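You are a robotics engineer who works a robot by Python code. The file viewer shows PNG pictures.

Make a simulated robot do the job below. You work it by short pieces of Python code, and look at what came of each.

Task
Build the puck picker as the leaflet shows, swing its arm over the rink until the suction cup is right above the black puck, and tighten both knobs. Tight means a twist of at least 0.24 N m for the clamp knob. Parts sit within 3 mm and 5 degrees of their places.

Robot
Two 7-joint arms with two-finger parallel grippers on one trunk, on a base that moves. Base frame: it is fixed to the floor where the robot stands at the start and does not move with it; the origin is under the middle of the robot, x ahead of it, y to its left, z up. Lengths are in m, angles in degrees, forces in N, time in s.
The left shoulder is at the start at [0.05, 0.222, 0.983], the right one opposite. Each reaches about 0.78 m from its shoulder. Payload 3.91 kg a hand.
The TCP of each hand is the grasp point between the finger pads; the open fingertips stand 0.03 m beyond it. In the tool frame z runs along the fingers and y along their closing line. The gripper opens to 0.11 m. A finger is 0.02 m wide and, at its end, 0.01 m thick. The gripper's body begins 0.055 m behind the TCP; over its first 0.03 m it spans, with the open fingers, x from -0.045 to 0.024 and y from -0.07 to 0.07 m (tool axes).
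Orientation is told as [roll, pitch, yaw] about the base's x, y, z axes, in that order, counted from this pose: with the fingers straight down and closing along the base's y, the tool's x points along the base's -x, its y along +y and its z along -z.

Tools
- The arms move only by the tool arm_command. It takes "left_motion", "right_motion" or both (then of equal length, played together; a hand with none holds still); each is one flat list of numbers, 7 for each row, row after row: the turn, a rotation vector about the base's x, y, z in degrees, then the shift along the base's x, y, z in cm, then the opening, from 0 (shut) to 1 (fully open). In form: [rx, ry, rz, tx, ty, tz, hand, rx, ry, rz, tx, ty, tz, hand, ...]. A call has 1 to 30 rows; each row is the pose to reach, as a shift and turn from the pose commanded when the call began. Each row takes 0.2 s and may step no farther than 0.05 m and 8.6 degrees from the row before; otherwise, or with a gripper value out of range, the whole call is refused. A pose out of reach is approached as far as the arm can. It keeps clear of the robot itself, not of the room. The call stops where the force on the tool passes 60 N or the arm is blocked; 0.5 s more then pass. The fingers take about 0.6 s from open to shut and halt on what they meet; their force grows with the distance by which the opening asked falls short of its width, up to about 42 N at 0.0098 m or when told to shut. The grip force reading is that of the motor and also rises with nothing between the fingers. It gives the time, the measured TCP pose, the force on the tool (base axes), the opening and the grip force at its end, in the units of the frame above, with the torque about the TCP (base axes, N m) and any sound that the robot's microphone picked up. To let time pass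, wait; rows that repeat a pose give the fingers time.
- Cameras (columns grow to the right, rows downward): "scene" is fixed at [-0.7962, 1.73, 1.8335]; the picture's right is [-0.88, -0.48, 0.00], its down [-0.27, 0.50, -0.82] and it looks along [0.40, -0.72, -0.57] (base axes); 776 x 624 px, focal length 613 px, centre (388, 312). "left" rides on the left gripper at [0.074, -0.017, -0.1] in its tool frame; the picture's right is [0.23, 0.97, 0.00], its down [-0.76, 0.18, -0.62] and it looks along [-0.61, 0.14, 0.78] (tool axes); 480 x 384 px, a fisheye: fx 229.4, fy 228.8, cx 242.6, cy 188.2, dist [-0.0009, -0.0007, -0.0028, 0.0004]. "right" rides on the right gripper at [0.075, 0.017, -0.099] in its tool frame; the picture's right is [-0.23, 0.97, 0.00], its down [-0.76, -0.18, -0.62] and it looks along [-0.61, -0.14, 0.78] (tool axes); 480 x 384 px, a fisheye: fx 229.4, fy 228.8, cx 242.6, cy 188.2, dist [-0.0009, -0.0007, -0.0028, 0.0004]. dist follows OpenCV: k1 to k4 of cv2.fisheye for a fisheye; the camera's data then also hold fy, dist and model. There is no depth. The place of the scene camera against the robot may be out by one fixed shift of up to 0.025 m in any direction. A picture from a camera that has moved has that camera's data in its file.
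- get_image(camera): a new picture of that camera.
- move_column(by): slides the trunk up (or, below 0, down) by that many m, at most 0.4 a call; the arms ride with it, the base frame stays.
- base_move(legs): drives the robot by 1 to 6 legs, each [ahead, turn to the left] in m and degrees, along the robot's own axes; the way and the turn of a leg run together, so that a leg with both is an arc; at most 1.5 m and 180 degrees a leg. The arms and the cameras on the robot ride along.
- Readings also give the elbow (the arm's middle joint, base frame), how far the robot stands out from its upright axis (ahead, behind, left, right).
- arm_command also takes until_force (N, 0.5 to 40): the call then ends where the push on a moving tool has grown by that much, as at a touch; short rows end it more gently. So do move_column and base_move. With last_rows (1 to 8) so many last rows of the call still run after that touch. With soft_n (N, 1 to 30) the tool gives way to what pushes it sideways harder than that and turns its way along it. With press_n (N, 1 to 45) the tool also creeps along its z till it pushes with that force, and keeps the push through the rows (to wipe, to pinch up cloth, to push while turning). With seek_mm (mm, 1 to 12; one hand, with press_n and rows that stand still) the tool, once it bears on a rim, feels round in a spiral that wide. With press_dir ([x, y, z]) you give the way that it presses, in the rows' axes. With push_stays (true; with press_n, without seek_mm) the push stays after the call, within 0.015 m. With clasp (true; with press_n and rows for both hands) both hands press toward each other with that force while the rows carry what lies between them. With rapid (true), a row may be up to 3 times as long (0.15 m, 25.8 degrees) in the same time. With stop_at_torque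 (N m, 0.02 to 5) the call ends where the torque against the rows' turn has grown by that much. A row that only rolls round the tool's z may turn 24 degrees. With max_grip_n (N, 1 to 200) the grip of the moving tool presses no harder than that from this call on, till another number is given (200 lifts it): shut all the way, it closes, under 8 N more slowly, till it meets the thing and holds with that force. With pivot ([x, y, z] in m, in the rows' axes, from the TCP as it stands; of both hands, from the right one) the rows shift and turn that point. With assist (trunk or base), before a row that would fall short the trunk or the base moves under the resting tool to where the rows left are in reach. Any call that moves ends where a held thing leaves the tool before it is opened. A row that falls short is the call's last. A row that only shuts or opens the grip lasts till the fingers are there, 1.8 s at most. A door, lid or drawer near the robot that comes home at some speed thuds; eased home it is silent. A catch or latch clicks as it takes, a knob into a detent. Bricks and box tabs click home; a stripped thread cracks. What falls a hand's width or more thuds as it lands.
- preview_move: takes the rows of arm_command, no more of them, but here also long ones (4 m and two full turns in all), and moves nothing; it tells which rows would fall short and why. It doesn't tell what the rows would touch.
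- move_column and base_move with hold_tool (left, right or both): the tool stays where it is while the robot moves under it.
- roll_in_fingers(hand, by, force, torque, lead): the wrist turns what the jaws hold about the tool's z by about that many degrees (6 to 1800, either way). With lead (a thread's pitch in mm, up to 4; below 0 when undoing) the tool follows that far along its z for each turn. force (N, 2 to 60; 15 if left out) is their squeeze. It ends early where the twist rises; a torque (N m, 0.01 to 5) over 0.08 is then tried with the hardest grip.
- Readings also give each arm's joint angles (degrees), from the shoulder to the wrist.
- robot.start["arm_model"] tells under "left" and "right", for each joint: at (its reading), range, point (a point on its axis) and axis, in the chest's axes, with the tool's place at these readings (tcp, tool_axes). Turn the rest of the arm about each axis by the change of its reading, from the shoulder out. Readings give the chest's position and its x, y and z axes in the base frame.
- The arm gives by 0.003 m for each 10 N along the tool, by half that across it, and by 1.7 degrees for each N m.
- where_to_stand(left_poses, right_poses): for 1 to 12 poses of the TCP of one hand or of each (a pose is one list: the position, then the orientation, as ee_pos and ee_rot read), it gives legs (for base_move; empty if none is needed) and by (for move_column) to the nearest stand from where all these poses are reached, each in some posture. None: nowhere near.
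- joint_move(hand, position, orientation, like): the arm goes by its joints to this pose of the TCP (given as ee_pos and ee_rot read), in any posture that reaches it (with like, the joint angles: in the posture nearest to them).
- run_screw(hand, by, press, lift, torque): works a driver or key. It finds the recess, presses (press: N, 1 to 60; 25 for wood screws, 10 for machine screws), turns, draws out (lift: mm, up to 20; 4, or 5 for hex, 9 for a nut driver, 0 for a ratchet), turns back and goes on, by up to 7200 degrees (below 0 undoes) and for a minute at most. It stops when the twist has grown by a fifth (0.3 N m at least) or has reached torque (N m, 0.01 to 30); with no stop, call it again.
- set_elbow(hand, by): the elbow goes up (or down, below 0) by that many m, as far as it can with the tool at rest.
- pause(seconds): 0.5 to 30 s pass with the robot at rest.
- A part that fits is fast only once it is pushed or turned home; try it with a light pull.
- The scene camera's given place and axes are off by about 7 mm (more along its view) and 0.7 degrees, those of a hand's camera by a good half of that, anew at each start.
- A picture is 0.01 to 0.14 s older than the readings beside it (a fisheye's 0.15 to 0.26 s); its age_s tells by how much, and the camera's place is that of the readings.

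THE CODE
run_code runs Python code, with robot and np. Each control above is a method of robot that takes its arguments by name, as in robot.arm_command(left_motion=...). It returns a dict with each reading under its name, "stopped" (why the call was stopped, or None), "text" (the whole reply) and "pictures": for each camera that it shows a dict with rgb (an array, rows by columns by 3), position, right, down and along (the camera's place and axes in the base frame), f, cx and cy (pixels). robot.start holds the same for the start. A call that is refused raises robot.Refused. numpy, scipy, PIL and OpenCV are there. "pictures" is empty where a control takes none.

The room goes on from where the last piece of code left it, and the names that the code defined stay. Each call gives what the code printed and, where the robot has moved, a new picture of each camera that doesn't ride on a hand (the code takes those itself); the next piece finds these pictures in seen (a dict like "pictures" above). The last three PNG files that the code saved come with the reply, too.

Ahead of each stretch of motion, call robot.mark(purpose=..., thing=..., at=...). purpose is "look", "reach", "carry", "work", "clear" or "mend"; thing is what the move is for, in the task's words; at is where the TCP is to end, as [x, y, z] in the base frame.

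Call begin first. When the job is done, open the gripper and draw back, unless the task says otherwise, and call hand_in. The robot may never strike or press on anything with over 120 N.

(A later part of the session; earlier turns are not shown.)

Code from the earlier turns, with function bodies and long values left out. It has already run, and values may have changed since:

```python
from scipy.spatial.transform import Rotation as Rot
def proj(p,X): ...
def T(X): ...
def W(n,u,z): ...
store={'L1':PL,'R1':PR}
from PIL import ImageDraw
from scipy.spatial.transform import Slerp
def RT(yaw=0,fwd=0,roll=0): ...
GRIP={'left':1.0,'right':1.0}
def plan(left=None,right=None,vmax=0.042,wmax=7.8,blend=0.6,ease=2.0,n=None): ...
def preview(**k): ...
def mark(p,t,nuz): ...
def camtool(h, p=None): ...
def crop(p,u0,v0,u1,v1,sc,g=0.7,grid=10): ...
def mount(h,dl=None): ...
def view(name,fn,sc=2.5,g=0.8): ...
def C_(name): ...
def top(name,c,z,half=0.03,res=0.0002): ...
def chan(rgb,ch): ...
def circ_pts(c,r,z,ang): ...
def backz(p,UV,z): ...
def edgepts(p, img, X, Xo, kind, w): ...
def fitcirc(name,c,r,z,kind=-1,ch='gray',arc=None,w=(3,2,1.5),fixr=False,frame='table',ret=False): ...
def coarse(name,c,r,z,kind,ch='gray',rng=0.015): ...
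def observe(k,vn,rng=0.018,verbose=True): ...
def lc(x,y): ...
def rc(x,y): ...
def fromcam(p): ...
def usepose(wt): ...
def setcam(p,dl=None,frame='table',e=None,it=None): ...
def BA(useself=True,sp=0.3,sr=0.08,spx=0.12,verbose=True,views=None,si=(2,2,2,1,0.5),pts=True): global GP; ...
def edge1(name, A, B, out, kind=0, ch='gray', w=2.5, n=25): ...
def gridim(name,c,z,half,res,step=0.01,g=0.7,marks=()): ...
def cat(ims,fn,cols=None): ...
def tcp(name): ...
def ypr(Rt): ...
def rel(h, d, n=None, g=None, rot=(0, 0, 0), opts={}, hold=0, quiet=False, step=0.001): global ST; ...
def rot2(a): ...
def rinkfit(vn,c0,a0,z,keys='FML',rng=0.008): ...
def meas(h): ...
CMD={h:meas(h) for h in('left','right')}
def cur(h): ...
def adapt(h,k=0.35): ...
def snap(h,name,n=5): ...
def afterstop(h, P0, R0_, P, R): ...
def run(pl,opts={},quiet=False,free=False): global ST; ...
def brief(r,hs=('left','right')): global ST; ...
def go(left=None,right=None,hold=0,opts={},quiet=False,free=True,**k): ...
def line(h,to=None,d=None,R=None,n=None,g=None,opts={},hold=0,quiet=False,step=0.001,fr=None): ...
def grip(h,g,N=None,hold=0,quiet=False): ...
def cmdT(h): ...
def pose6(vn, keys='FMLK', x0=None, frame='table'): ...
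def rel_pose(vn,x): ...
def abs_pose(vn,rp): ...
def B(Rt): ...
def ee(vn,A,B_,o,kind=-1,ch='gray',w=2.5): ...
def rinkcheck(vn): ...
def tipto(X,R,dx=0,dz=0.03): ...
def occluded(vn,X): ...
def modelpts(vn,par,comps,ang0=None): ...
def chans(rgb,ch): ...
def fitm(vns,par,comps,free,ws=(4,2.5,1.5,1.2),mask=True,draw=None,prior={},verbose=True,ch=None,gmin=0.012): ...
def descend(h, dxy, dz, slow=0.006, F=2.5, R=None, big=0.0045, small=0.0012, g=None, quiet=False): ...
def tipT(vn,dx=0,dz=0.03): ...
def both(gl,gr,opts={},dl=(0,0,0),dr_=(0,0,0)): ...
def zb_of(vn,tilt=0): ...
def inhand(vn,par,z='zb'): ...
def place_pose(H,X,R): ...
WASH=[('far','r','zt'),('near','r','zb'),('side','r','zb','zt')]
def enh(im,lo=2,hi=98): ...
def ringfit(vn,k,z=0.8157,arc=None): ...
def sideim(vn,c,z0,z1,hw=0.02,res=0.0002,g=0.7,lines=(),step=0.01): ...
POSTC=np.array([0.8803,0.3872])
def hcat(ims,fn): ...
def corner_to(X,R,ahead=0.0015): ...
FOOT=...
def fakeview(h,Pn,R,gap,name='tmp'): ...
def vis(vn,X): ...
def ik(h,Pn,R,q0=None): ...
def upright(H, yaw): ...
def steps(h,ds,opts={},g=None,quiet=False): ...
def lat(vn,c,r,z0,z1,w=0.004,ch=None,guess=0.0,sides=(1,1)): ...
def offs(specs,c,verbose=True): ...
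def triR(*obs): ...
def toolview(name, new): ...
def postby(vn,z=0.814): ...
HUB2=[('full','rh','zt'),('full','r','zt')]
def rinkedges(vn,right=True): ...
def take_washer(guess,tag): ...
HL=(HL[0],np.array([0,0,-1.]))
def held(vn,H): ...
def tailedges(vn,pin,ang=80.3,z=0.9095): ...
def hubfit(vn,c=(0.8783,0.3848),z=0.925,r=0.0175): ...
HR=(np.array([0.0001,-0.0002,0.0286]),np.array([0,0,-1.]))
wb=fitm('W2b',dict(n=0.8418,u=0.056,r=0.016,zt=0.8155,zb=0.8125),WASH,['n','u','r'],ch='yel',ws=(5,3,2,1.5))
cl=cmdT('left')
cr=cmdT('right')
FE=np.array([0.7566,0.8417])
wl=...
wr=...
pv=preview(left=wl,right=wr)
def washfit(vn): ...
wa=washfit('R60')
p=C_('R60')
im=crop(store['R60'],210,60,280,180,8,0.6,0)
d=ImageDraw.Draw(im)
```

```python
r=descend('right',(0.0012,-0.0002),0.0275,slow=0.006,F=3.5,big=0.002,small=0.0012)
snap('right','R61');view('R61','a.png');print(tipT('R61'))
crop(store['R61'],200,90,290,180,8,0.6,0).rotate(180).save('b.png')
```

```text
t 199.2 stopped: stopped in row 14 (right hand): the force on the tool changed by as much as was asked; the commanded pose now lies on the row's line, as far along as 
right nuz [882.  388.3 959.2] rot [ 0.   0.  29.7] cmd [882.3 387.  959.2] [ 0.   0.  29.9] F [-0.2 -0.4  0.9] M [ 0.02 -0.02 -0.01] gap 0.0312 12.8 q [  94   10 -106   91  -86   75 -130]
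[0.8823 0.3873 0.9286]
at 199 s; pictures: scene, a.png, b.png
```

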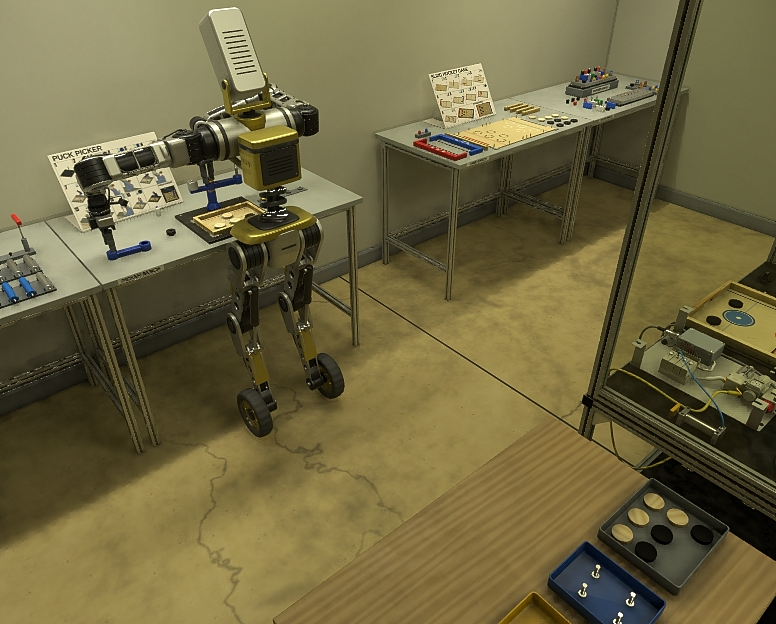

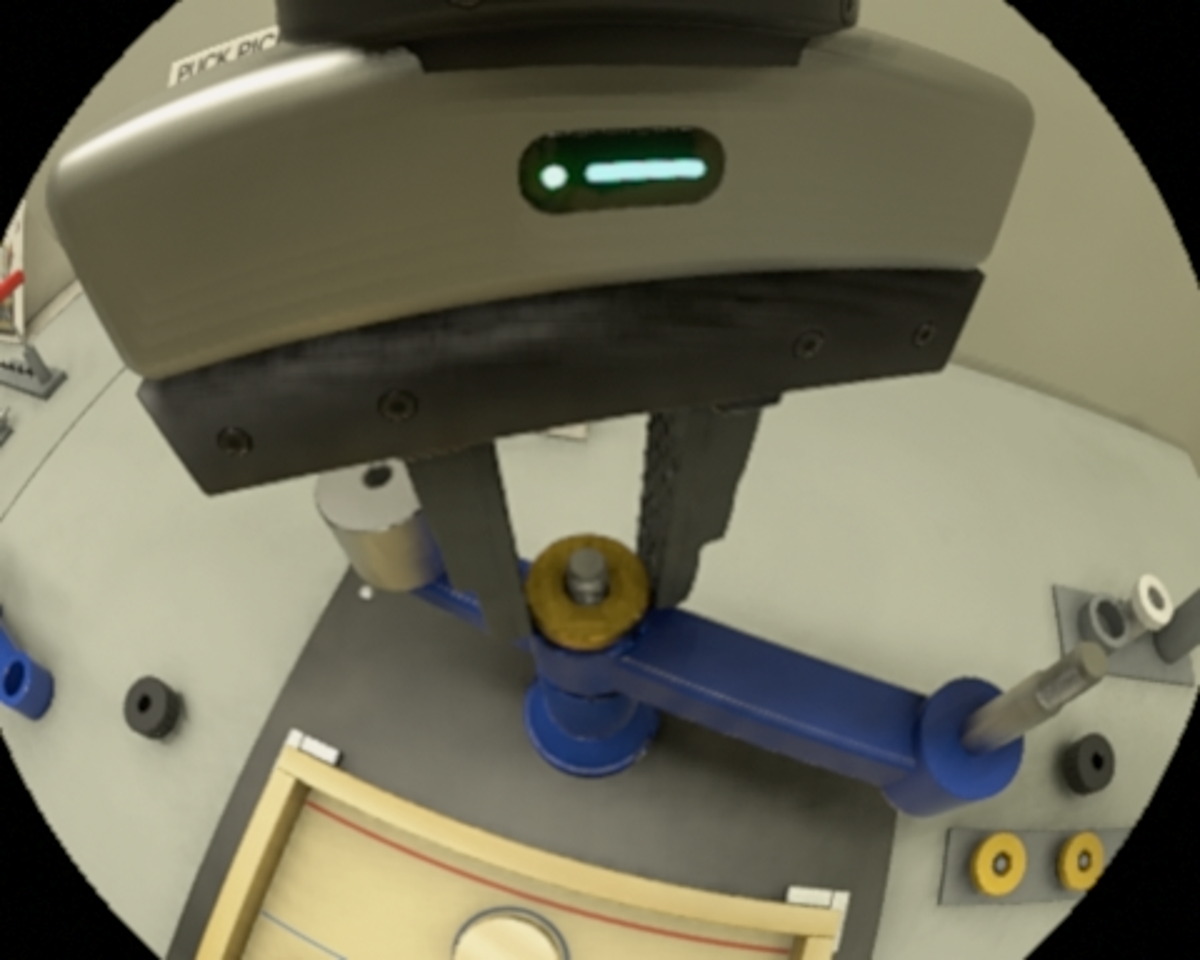

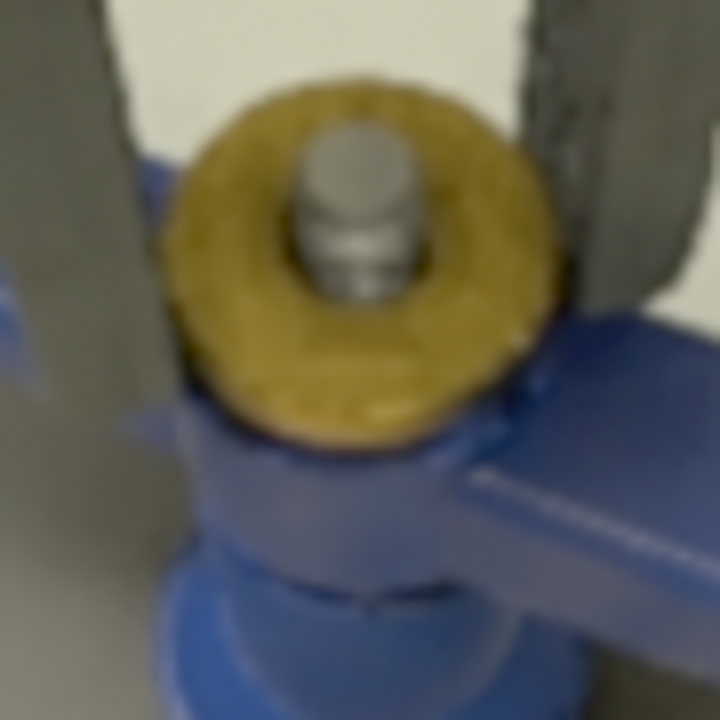

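```python
mark('clear','washer on the post',(0.882,0.387,1.02))
grip('right',0.38,quiet=True)
snap('right','R62');print(tipT('R62'))
cat([crop(store[v],200,90,290,180,7,0.6,0).rotate(180) for v in('R61','R62')],'b.png')
wa=fitm('R62',dict(n=0.882,u=0.387,r=0.016,zt=0.932,zb=0.9285),WASH,['n','u','r'],ch='yel',ws=(4,2,1.5))
wa=fitm('R61',dict(n=0.882,u=0.387,r=0.016,zt=0.932,zb=0.9285),WASH,['n','u','r'],ch='yel',ws=(4,2,1.5));print(tipT('R61'))
EP=np.array([0.8605,0.269])
cat([gridim(v,EP,z,0.03,0.00015,0.005) for v in('R60','R62') for z in(0.922,0.972)],'a.png')
```

```text
[0.8823 0.3873 0.9285]
['R62'] {'n': 880.88, 'u': 387.15, 'r': 16.03} med 0.21 n 65
['R61'] {'n': 881.83, 'u': 387.13, 'r': 16.47} med 0.18 n 37
[0.8823 0.3873 0.9286]
at 200 s; pictures: scene, b.png, a.png
```

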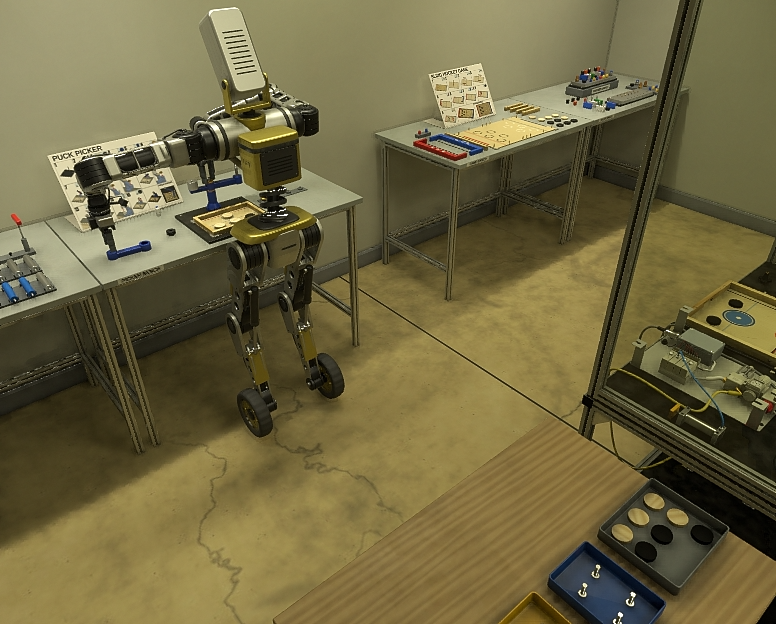

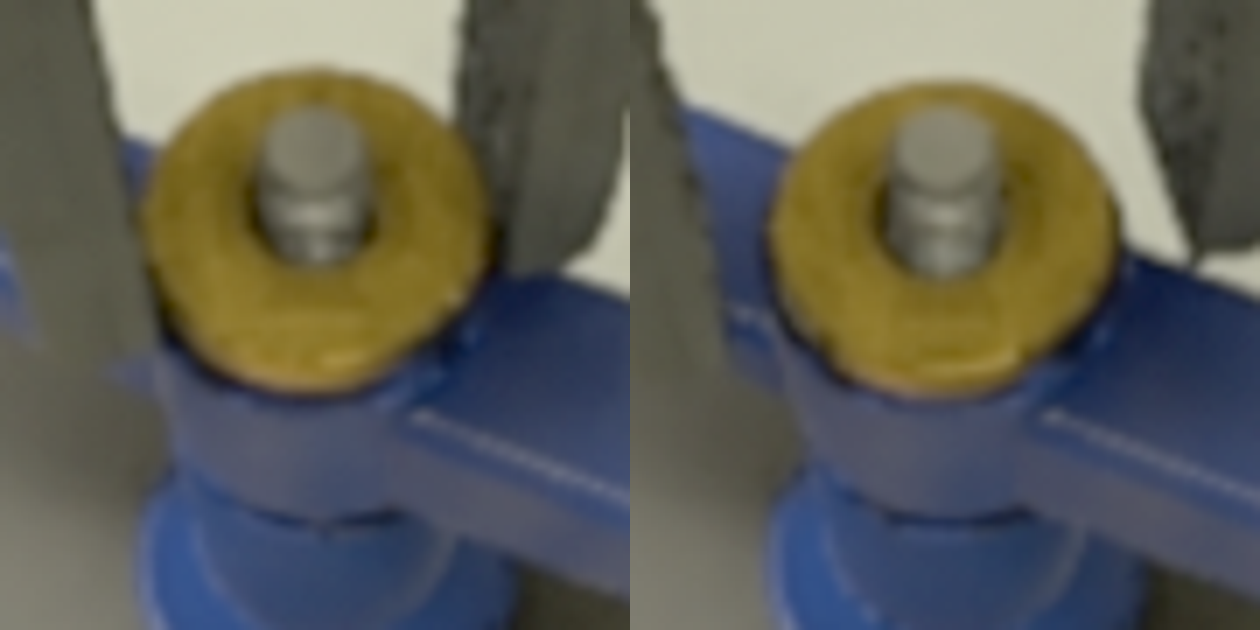

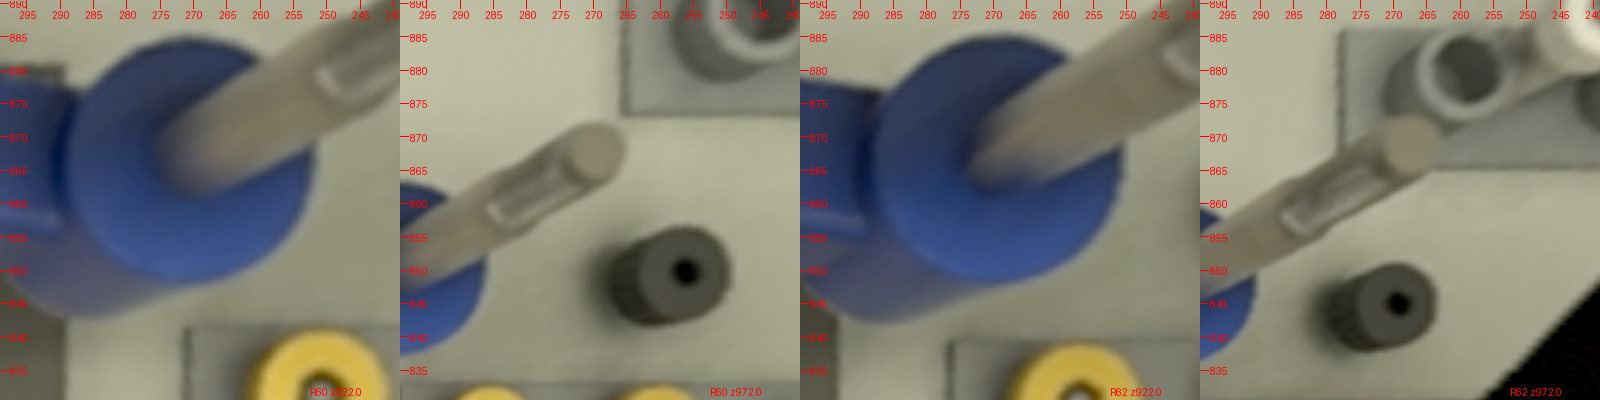

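```python
cr=cmdT('right')
wr=[((cr[0],cr[1],0.985),RT(30),0.38),((0.875,0.365,1.028),RT(27),0.40),((0.848,0.20,1.025),RT(8),0.42),((0.8415,0.125,0.93),RT(0),0.42),((0.8415,0.117,0.862),RT(0),0.42)]
pv=preview(right=wr)
if 'every row' in pv['text']:
    mark('reach','washer for the elbow pin',(0.8415,0.117,0.8405))
    go(right=wr,vmax=0.036,blend=0.5,ease=2.5)
    r=take_washer((0.8415,0.117),'W3');view('W3b','a.png')
D=[];fe=fitm('L60',dict(n=0.7566,u=0.8417,r=0.0175,rh=0.006,zt=0.827),HUB2,['n','u','r','rh'],draw=D);print(tipT('L60'))
cat(D+[gridim('L60',(0.75,0.79),0.827,(0.08,0.04),0.0002),sideim('L60',(0.7566,0.8417),0.76,0.86,0.03,0.00025)],'b.png')
```

```text
preview 12 rows: every row is in reach
t 203.5 stopped: None
right nuz [840.9 118.  860.2] rot [0.  0.2 0. ] cmd [841.3 117.4 861.4] [0.  0.1 0. ] F [ 0.5  0.1 -0.7] M [-0.03  0.02 -0.02] gap 0.0473 0.0 q [  88   56 -119  112 -104   62 -121]
['W3a'] {'n': 842.57, 'u': 116.7, 'r': 16.09} med 0.3 n 68
[0.8425 0.1186 0.831 ] ee z 0.8602 cmd 0.86137
t 207.2 stopped: None
right nuz [843.  116.2 839.4] rot [0.  0.2 0. ] cmd [841.3 115.4 841. ] [0.  0.1 0. ] F [-0.3  0.4  0.3] M [0. 0. 0.] gap 0.0312 11.8 q [  85   55 -120  109 -105   60 -121]
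 > left_mean force [0.08, -0.1, -0.03]
 > right_mean force [0.06, 0.12, 0.18]
['L60'] {'n': 754.7, 'u': 842.75, 'r': 17.67, 'rh': 6.14} med 0.16 n 95
[0.7537 0.8419 0.8413]
at 207 s; pictures: scene, a.png
```

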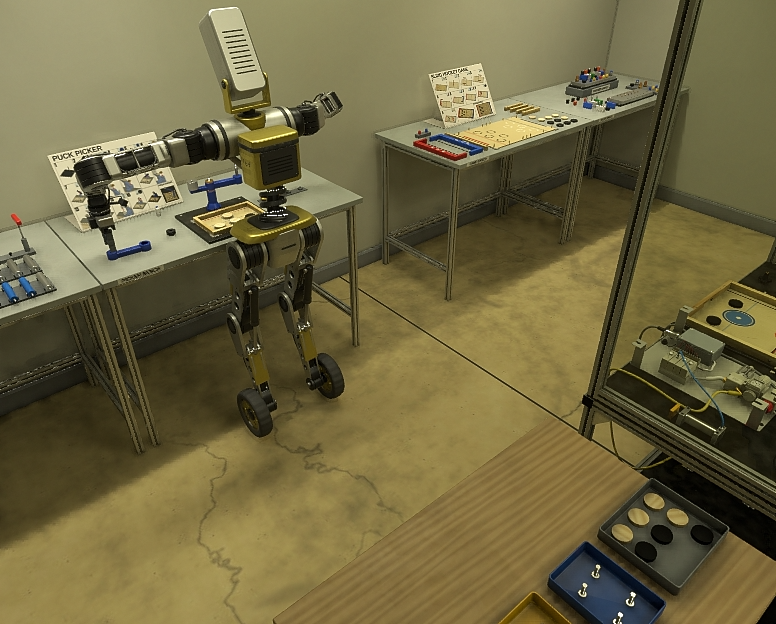

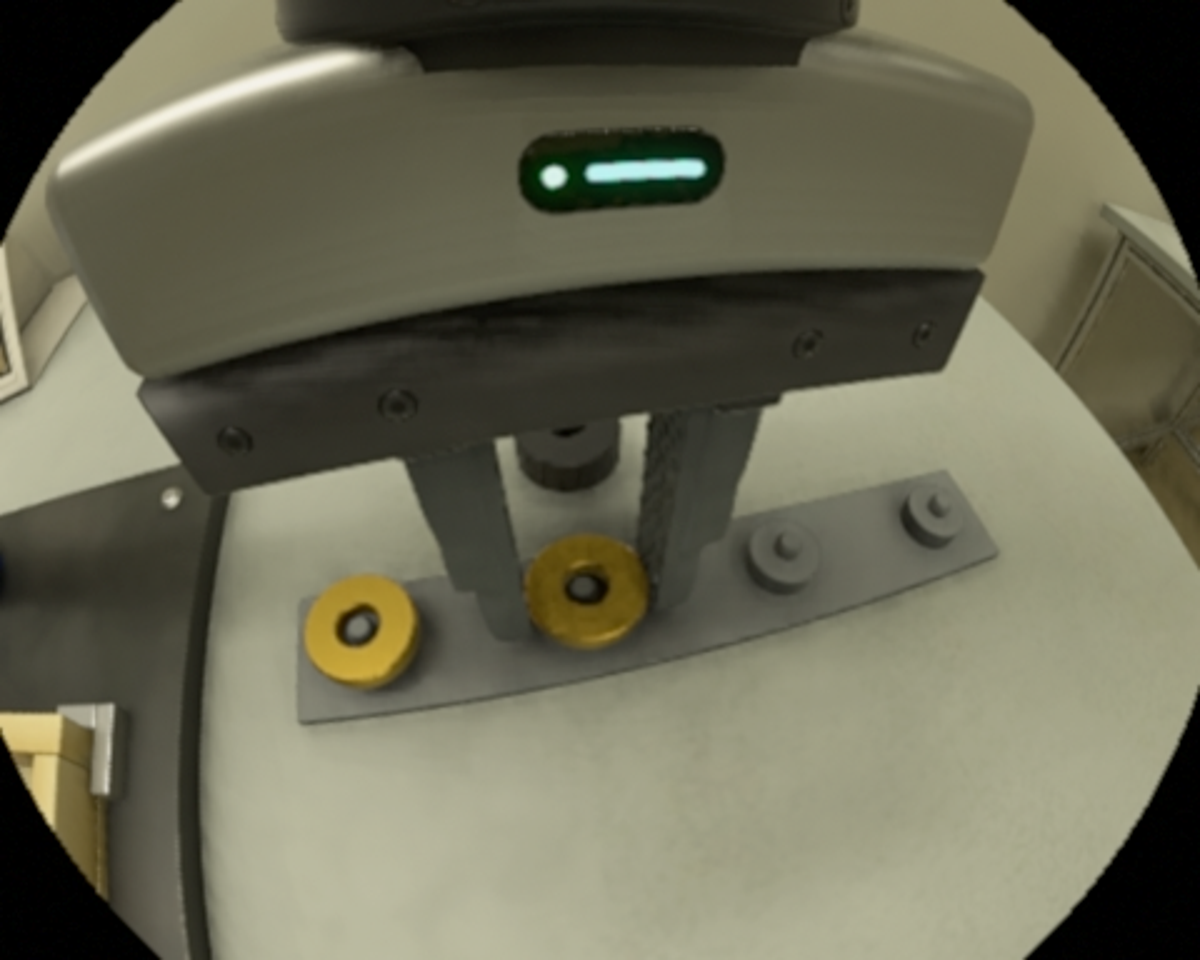

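```python
cat([D[0],gridim('L60',(0.7547,0.835),0.800,0.035,0.00015,0.005,marks=[(0.7547,0.8427,0.0177)]),gridim('L60',(0.7547,0.8427),0.827,0.03,0.00013,0.005)],'c.png')
gridim('L60',(0.75,0.79),0.827,(0.08,0.04),0.0002).save('d.png')
```

```text
at 207 s; pictures: c.png, d.png
```

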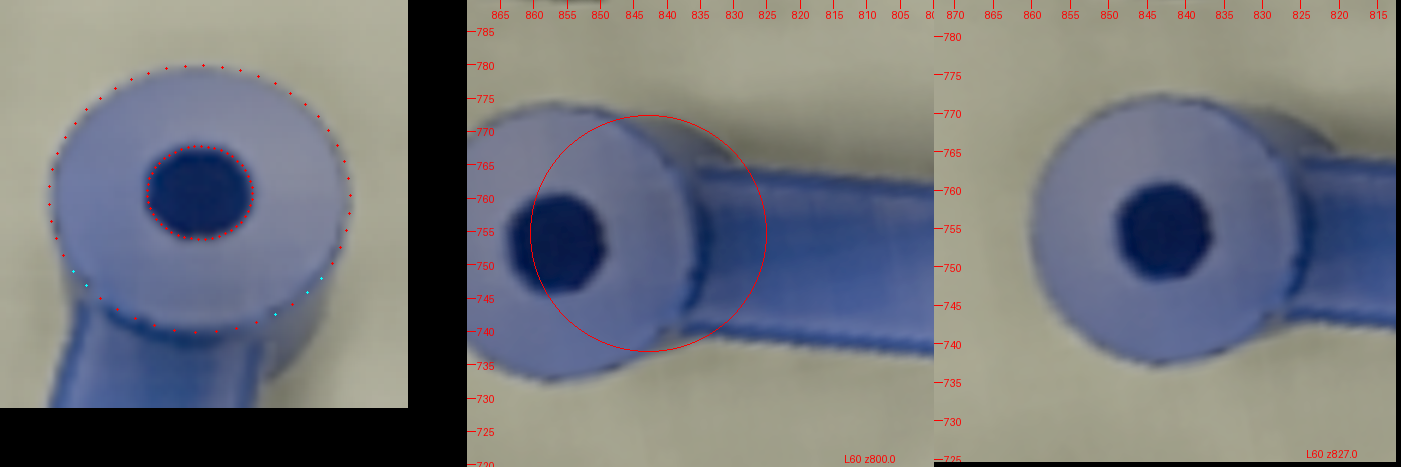

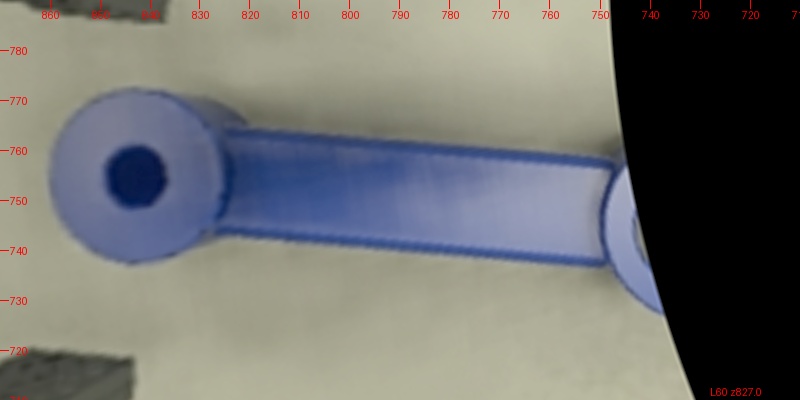

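```python
mark('reach','forearm',(0.7547,0.8425,0.831))
r=descend('left',(0.001,0.0005),0.0435,slow=0.007)
r=grip('left',0,38)
snap('left','L61');view('L61','a.png')
D=[];fe2=fitm('L61',dict(fe),HUB2,['n','u','r','rh'],draw=D);print(tipT('L61'),zb_of('L61'))
cr=cmdT('right');EP=np.array([0.8665,0.2685])
wr=[((cr[0],cr[1],0.865),RT(0),0),((cr[0],cr[1]+0.005,0.90),RT(0),0),((0.853,0.175,1.0),RT(0),0),((0.864,0.245,1.022),RT(0),0),((*EP,1.010),RT(0),0)]
pv=preview(right=wr)
if 'every row' in pv['text']:
    mark('carry','washer onto the elbow pin',(*EP,0.953))
    go(right=wr,vmax=0.036,blend=0.5,ease=2.5)
    snap('right','R63');view('R63','b.png')
    crop(store['R63'],200,70,290,180,8,0.6,0).rotate(180).save('c.png')
```

```text
t 210.8 stopped: stopped in row 15 (left hand): the force on the tool changed by as much as was asked; the commanded pose now lies on the row's line, as far along as t
left nuz [754.9 841.8 829.8] rot [ 0.   0.1 84.8] cmd [756.8 842.2 829.8] [ 0.   0.1 84.9] F [-0.5  0.6  0.4] M [0.01 0.03 0.02] gap 0.0588 0.2 q [  79   91 -117  104 -101   53  -78]
t 211.8 stopped: None
left nuz [755.  841.8 830.1] rot [-0.1  0.2 84.8] cmd [756.8 842.2 829.8] [ 0.   0.1 84.9] F [-0.4 -0.4 -0.2] M [ 0.07 -0.03 -0.01] gap 0.0338 42.4 q [  79   91 -117  104 -100   53  -78]
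 > left_mean force [0.37, -0.05, 0.09]
 > right_mean force [0.13, -0.18, 0.05]
code41:19: RuntimeWarning: invalid value encountered in arccos
  r=V(cp[1]);dd=max(np.linalg.norm(c-p['position'][:2]),r*1.01);al=np.arccos(-r/dd)
['L61'] {'n': 754.47, 'u': 840.66, 'r': 17.22, 'rh': 5.82} med 0.2 n 79
[0.7542 0.8425 0.7993] 0.7990355082901237
preview 9 rows: every row is in reach
t 214.3 stopped: None
right nuz [ 867.5  267.5 1009.1] rot [-0.1  0.3  0. ] cmd [ 866.8  268.1 1009.7] [-0.   0.1  0. ] F [ 0.3 -0.1 -1. ] M [-0.02 -0.02 -0.04] gap 0.0312 11.7 q [ 102   33 -105  110  -83   79 -106]
at 214 s; pictures: scene, a.png, b.png, c.png
```

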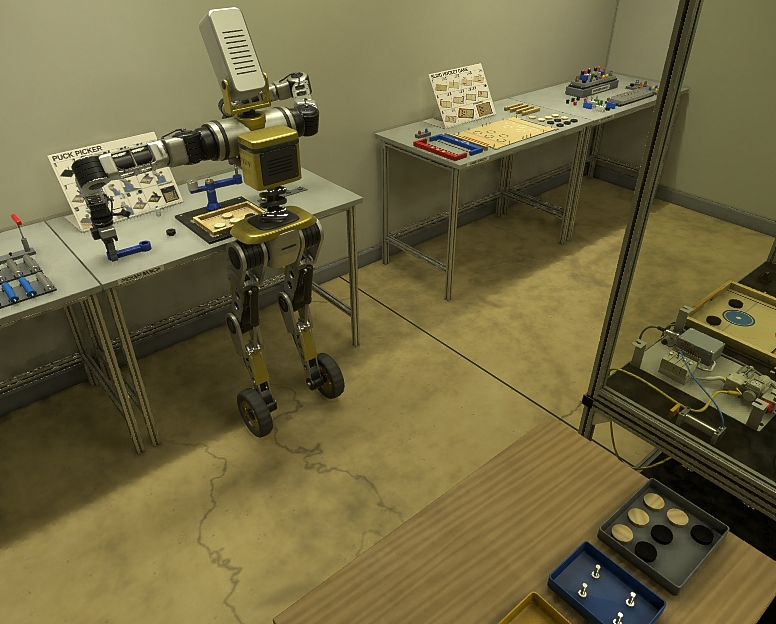

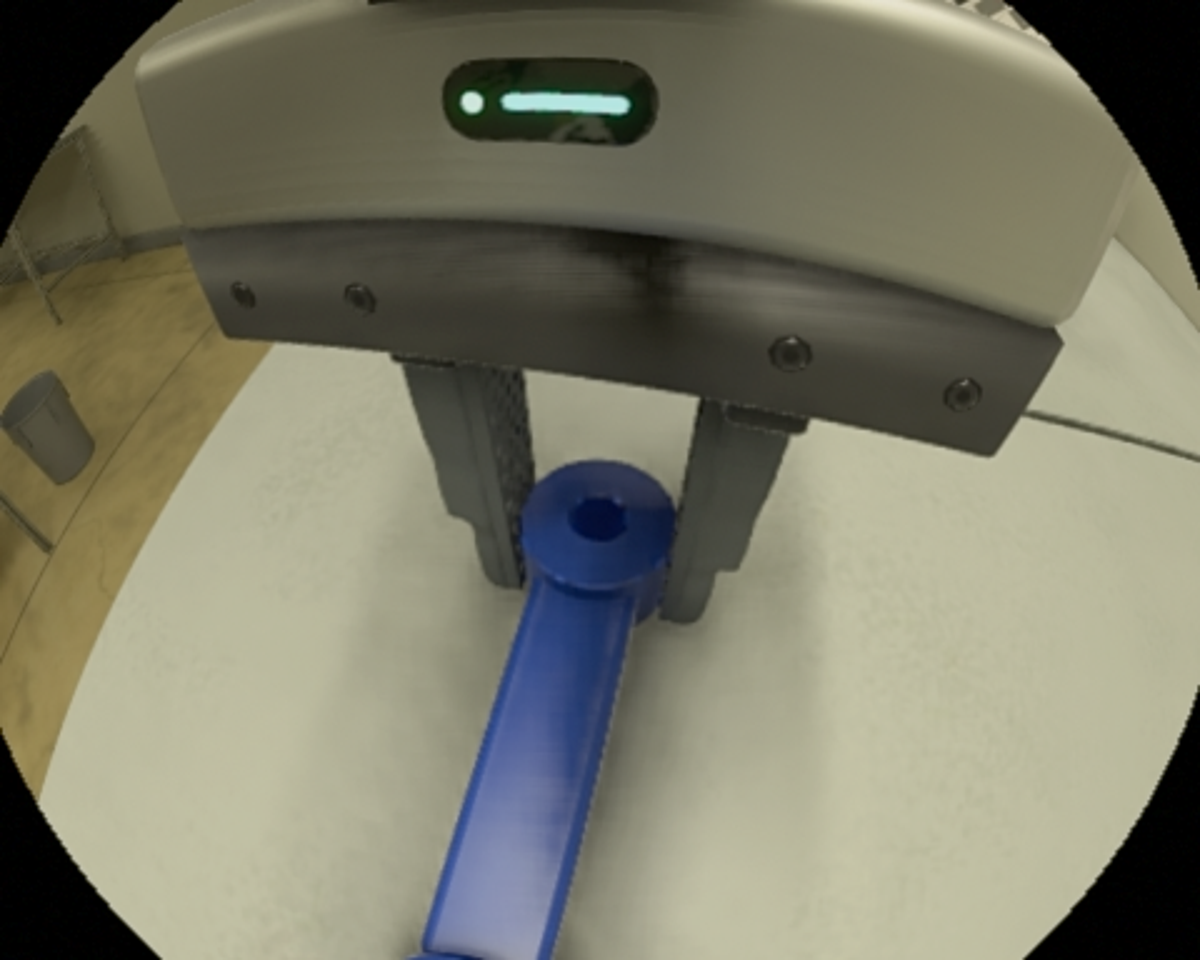

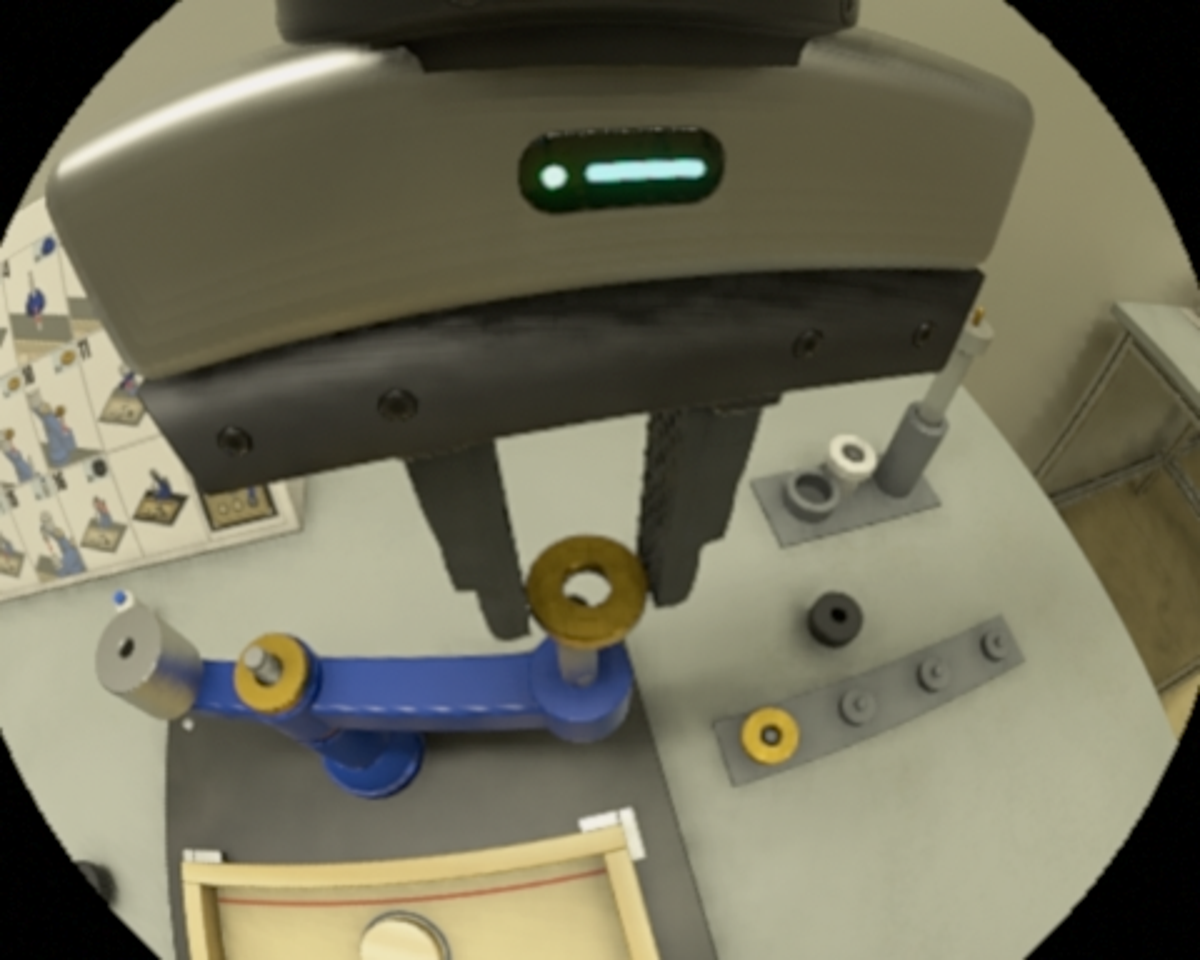

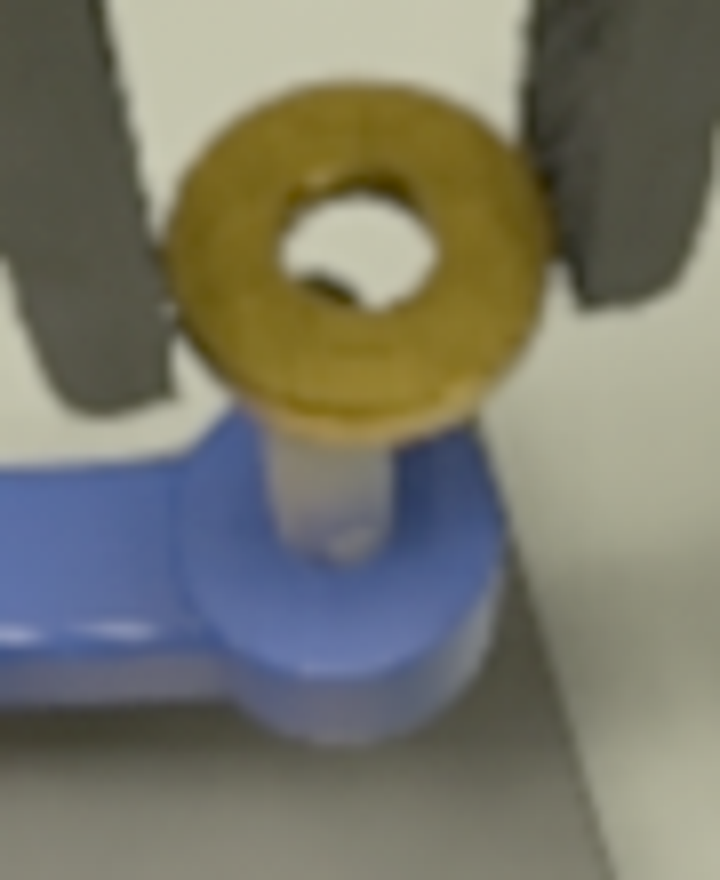

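```python
wa=washfit('R63');print(tipT('R63'))
HT=[('near','r','zt'),('far','r','zt')]
for v in('R62','R63'):
    fitm(v,dict(n=0.8665,u=0.2695,r=0.018,zt=0.9235),[('full','r','zt')],['n','u','r'],ws=(4,2,1.5))
    fitm(v,dict(n=0.881,u=0.387,r=0.016,zt=0.932,zb=0.9285),WASH,['n','u','r'],ch='yel',ws=(4,2,1.5))
cat([gridim('R63',EP,0.9235,0.025,0.000125,0.005),gridim('R63',EP,0.972,0.02,0.0001,0.005),sideim('R63',EP,0.89,0.99,0.02,0.0002),gridim('R63',POSTC,0.946,0.02,0.0001,0.005),gridim('R62',POSTC,0.946,0.02,0.0001,0.005),sideim('R62',EP,0.89,0.99,0.02,0.0002)],'a.png',3)
print(lat('R63',EP,0.005,0.926,0.94),lat('R62',EP,0.005,0.935,0.95))
```

```text
['R63'] {'n': 866.72, 'u': 269.36, 'r': 15.2} med 0.11 n 38
[0.8671 0.2695 0.9798]
['R62'] {'n': 865.98, 'u': 270.33, 'r': 18.42} med 0.11 n 47
['R62'] {'n': 880.88, 'u': 387.14, 'r': 16.04} med 0.21 n 65
['R63'] {'n': 865.85, 'u': 272.76, 'r': 18.31} med 0.2 n 40
['R63'] {'n': 882.12, 'u': 387.68, 'r': 16.2} med 0.23 n 69
(np.float64(-0.00345), np.float64(0.005461529704607977), array([-0.2091, -0.9779])) (np.float64(0.0001500000000000004), np.float64(0.004720041710324853), array([-0.8748, -0.4845]))
at 214 s; pictures: a.png
```

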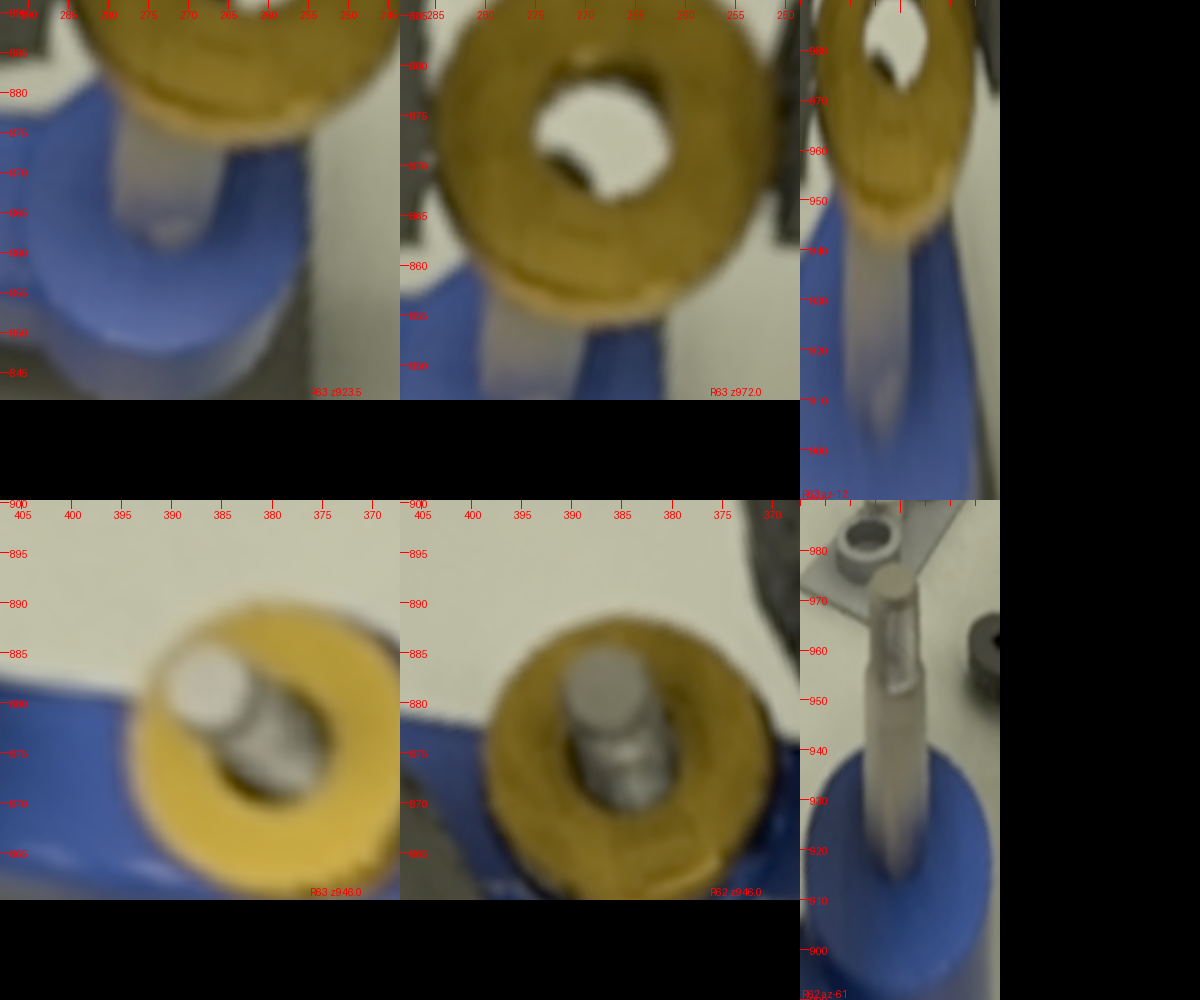

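```python
def down(h,dxy,zs,F,nl=2,R=None):
    c0=cmdT(h);fl=np.minimum(1,np.arange(1,len(zs)+1)/nl)
    P=np.array([W(c0[0]+dxy[0]*a,c0[1]+dxy[1]*a,c0[2]-z) for a,z in zip(fl,zs)])
    R0_=CMD[h][1];RR=Slerp([0,1],Rot.from_matrix([R0_,R0_ if R is None else R]))(fl).as_matrix()
    return run({h:(P,RR,np.full(len(P),GRIP[h]))},dict(until_force=F))
def prof(*segs):
    z=0;out=[]
    for to,st in segs:
        n=max(1,int(np.ceil((to-z)/st-1e-6)));out+=list(z+(to-z)*np.arange(1,n+1)/n);z=to
    return np.array(out)
zs=prof((0.003,0.0015),(0.029,0.0022),(0.049,0.004),(0.0565,0.0015));print(len(zs))
r=down('right',(-0.0002,0.0035),zs,4)
snap('right','R64');print(tipT('R64'))
crop(store['R64'],200,70,290,200,7,0.6,0).rotate(180).save('c.png')
```

```text
24
t 219.6 stopped: stopped in row 24 (right hand): the force on the tool changed by as much as was asked; the commanded pose now lies on the row's line, as far along as 
right nuz [867.  271.6 957.8] rot [0.  0.2 0. ] cmd [866.6 271.6 957.8] [-0.   0.1  0. ] F [ 0.1 -0.2  1.4] M [ 0.   -0.03 -0.01] gap 0.0312 12.3 q [  96   32 -108  108  -90   74 -105]
[0.8682 0.2742 0.9282]
at 220 s; pictures: scene, c.png
```

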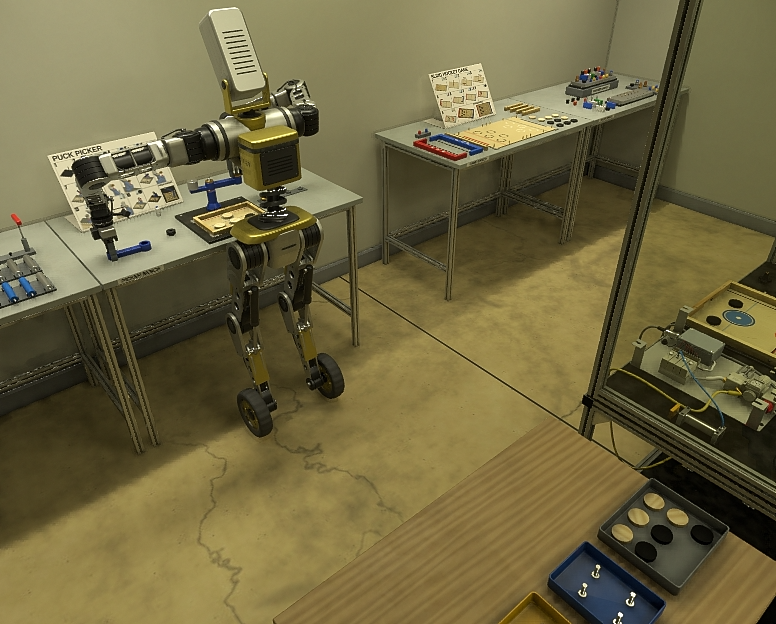

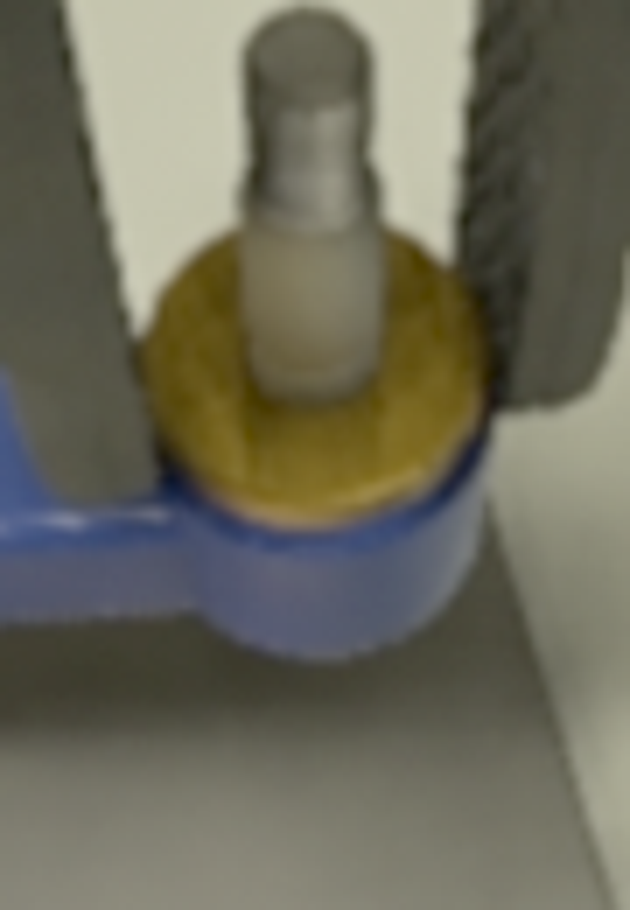

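```python
mark('clear','washer on the elbow pin',(0.83,0.27,0.985))
grip('right',0.38,quiet=True)
snap('right','R65')
cr=cmdT('right')
wr=[((cr[0],cr[1],0.972),RT(0),0.38),((0.825,cr[1]-0.001,0.988),RT(0),0.40),((0.822,0.20,0.985),RT(0),0.42),((0.838,0.170,0.93),RT(0),0.42),((0.841,0.1745,0.862),RT(0),0.42)]
pl=plan(right=wr,vmax=0.03,blend=0.4,ease=2.5);print((np.array([T(x) for x in pl['right'][0]])*1000).round(0))
pv=preview(right=wr)
if 'every row' in pv['text']:
    mark('reach','last washer',(0.841,0.177,0.8405))
    run(pl,free=True)
    r=take_washer((0.841,0.177),'W4');view('W4b','a.png')
cat([crop(store[v],200,70,290,200,6,0.6,0).rotate(180) for v in('R64','R65')],'b.png')
```

```text
[[864. 272. 966.]
 [851. 271. 978.]
 [829. 265. 986.]
 [824. 240. 987.]
 [823. 211. 984.]
 [827. 191. 969.]
 [834. 178. 944.]
 [838. 171. 917.]
 [840. 173. 888.]
 [841. 174. 869.]
 [841. 174. 862.]]
preview 8 rows: every row is in reach
t 222.9 stopped: None
right nuz [840.1 177.2 862. ] rot [ 0.3  0.2 -0.1] cmd [840.7 175.4 862. ] [ 0.1  0.1 -0. ] F [ 0.4  0.3 -0.3] M [-0.02  0.02  0.04] gap 0.0473 0.1 q [  87   47 -117  113 -104   64 -111]
['W4a'] {'n': 842.4, 'u': 176.73, 'r': 16.15} med 0.2 n 69
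[0.842  0.1773 0.8324] ee z 0.862 cmd 0.862
t 226.3 stopped: None
right nuz [841.1 172.7 839.2] rot [ 0.3  0.2 -0.1] cmd [841.1 174.8 840.4] [ 0.1  0.1 -0. ] F [ 0.7  0.2 -0.7] M [ 0.01 -0.04 -0.01] gap 0.0316 12.8 q [  84   46 -118  110 -106   62 -111]
 > left_mean force [-0.2, -0.07, 0.17]
 > right_mean force [-0.15, 0.37, 0.17]
at 226 s; pictures: scene, a.png, b.png
```

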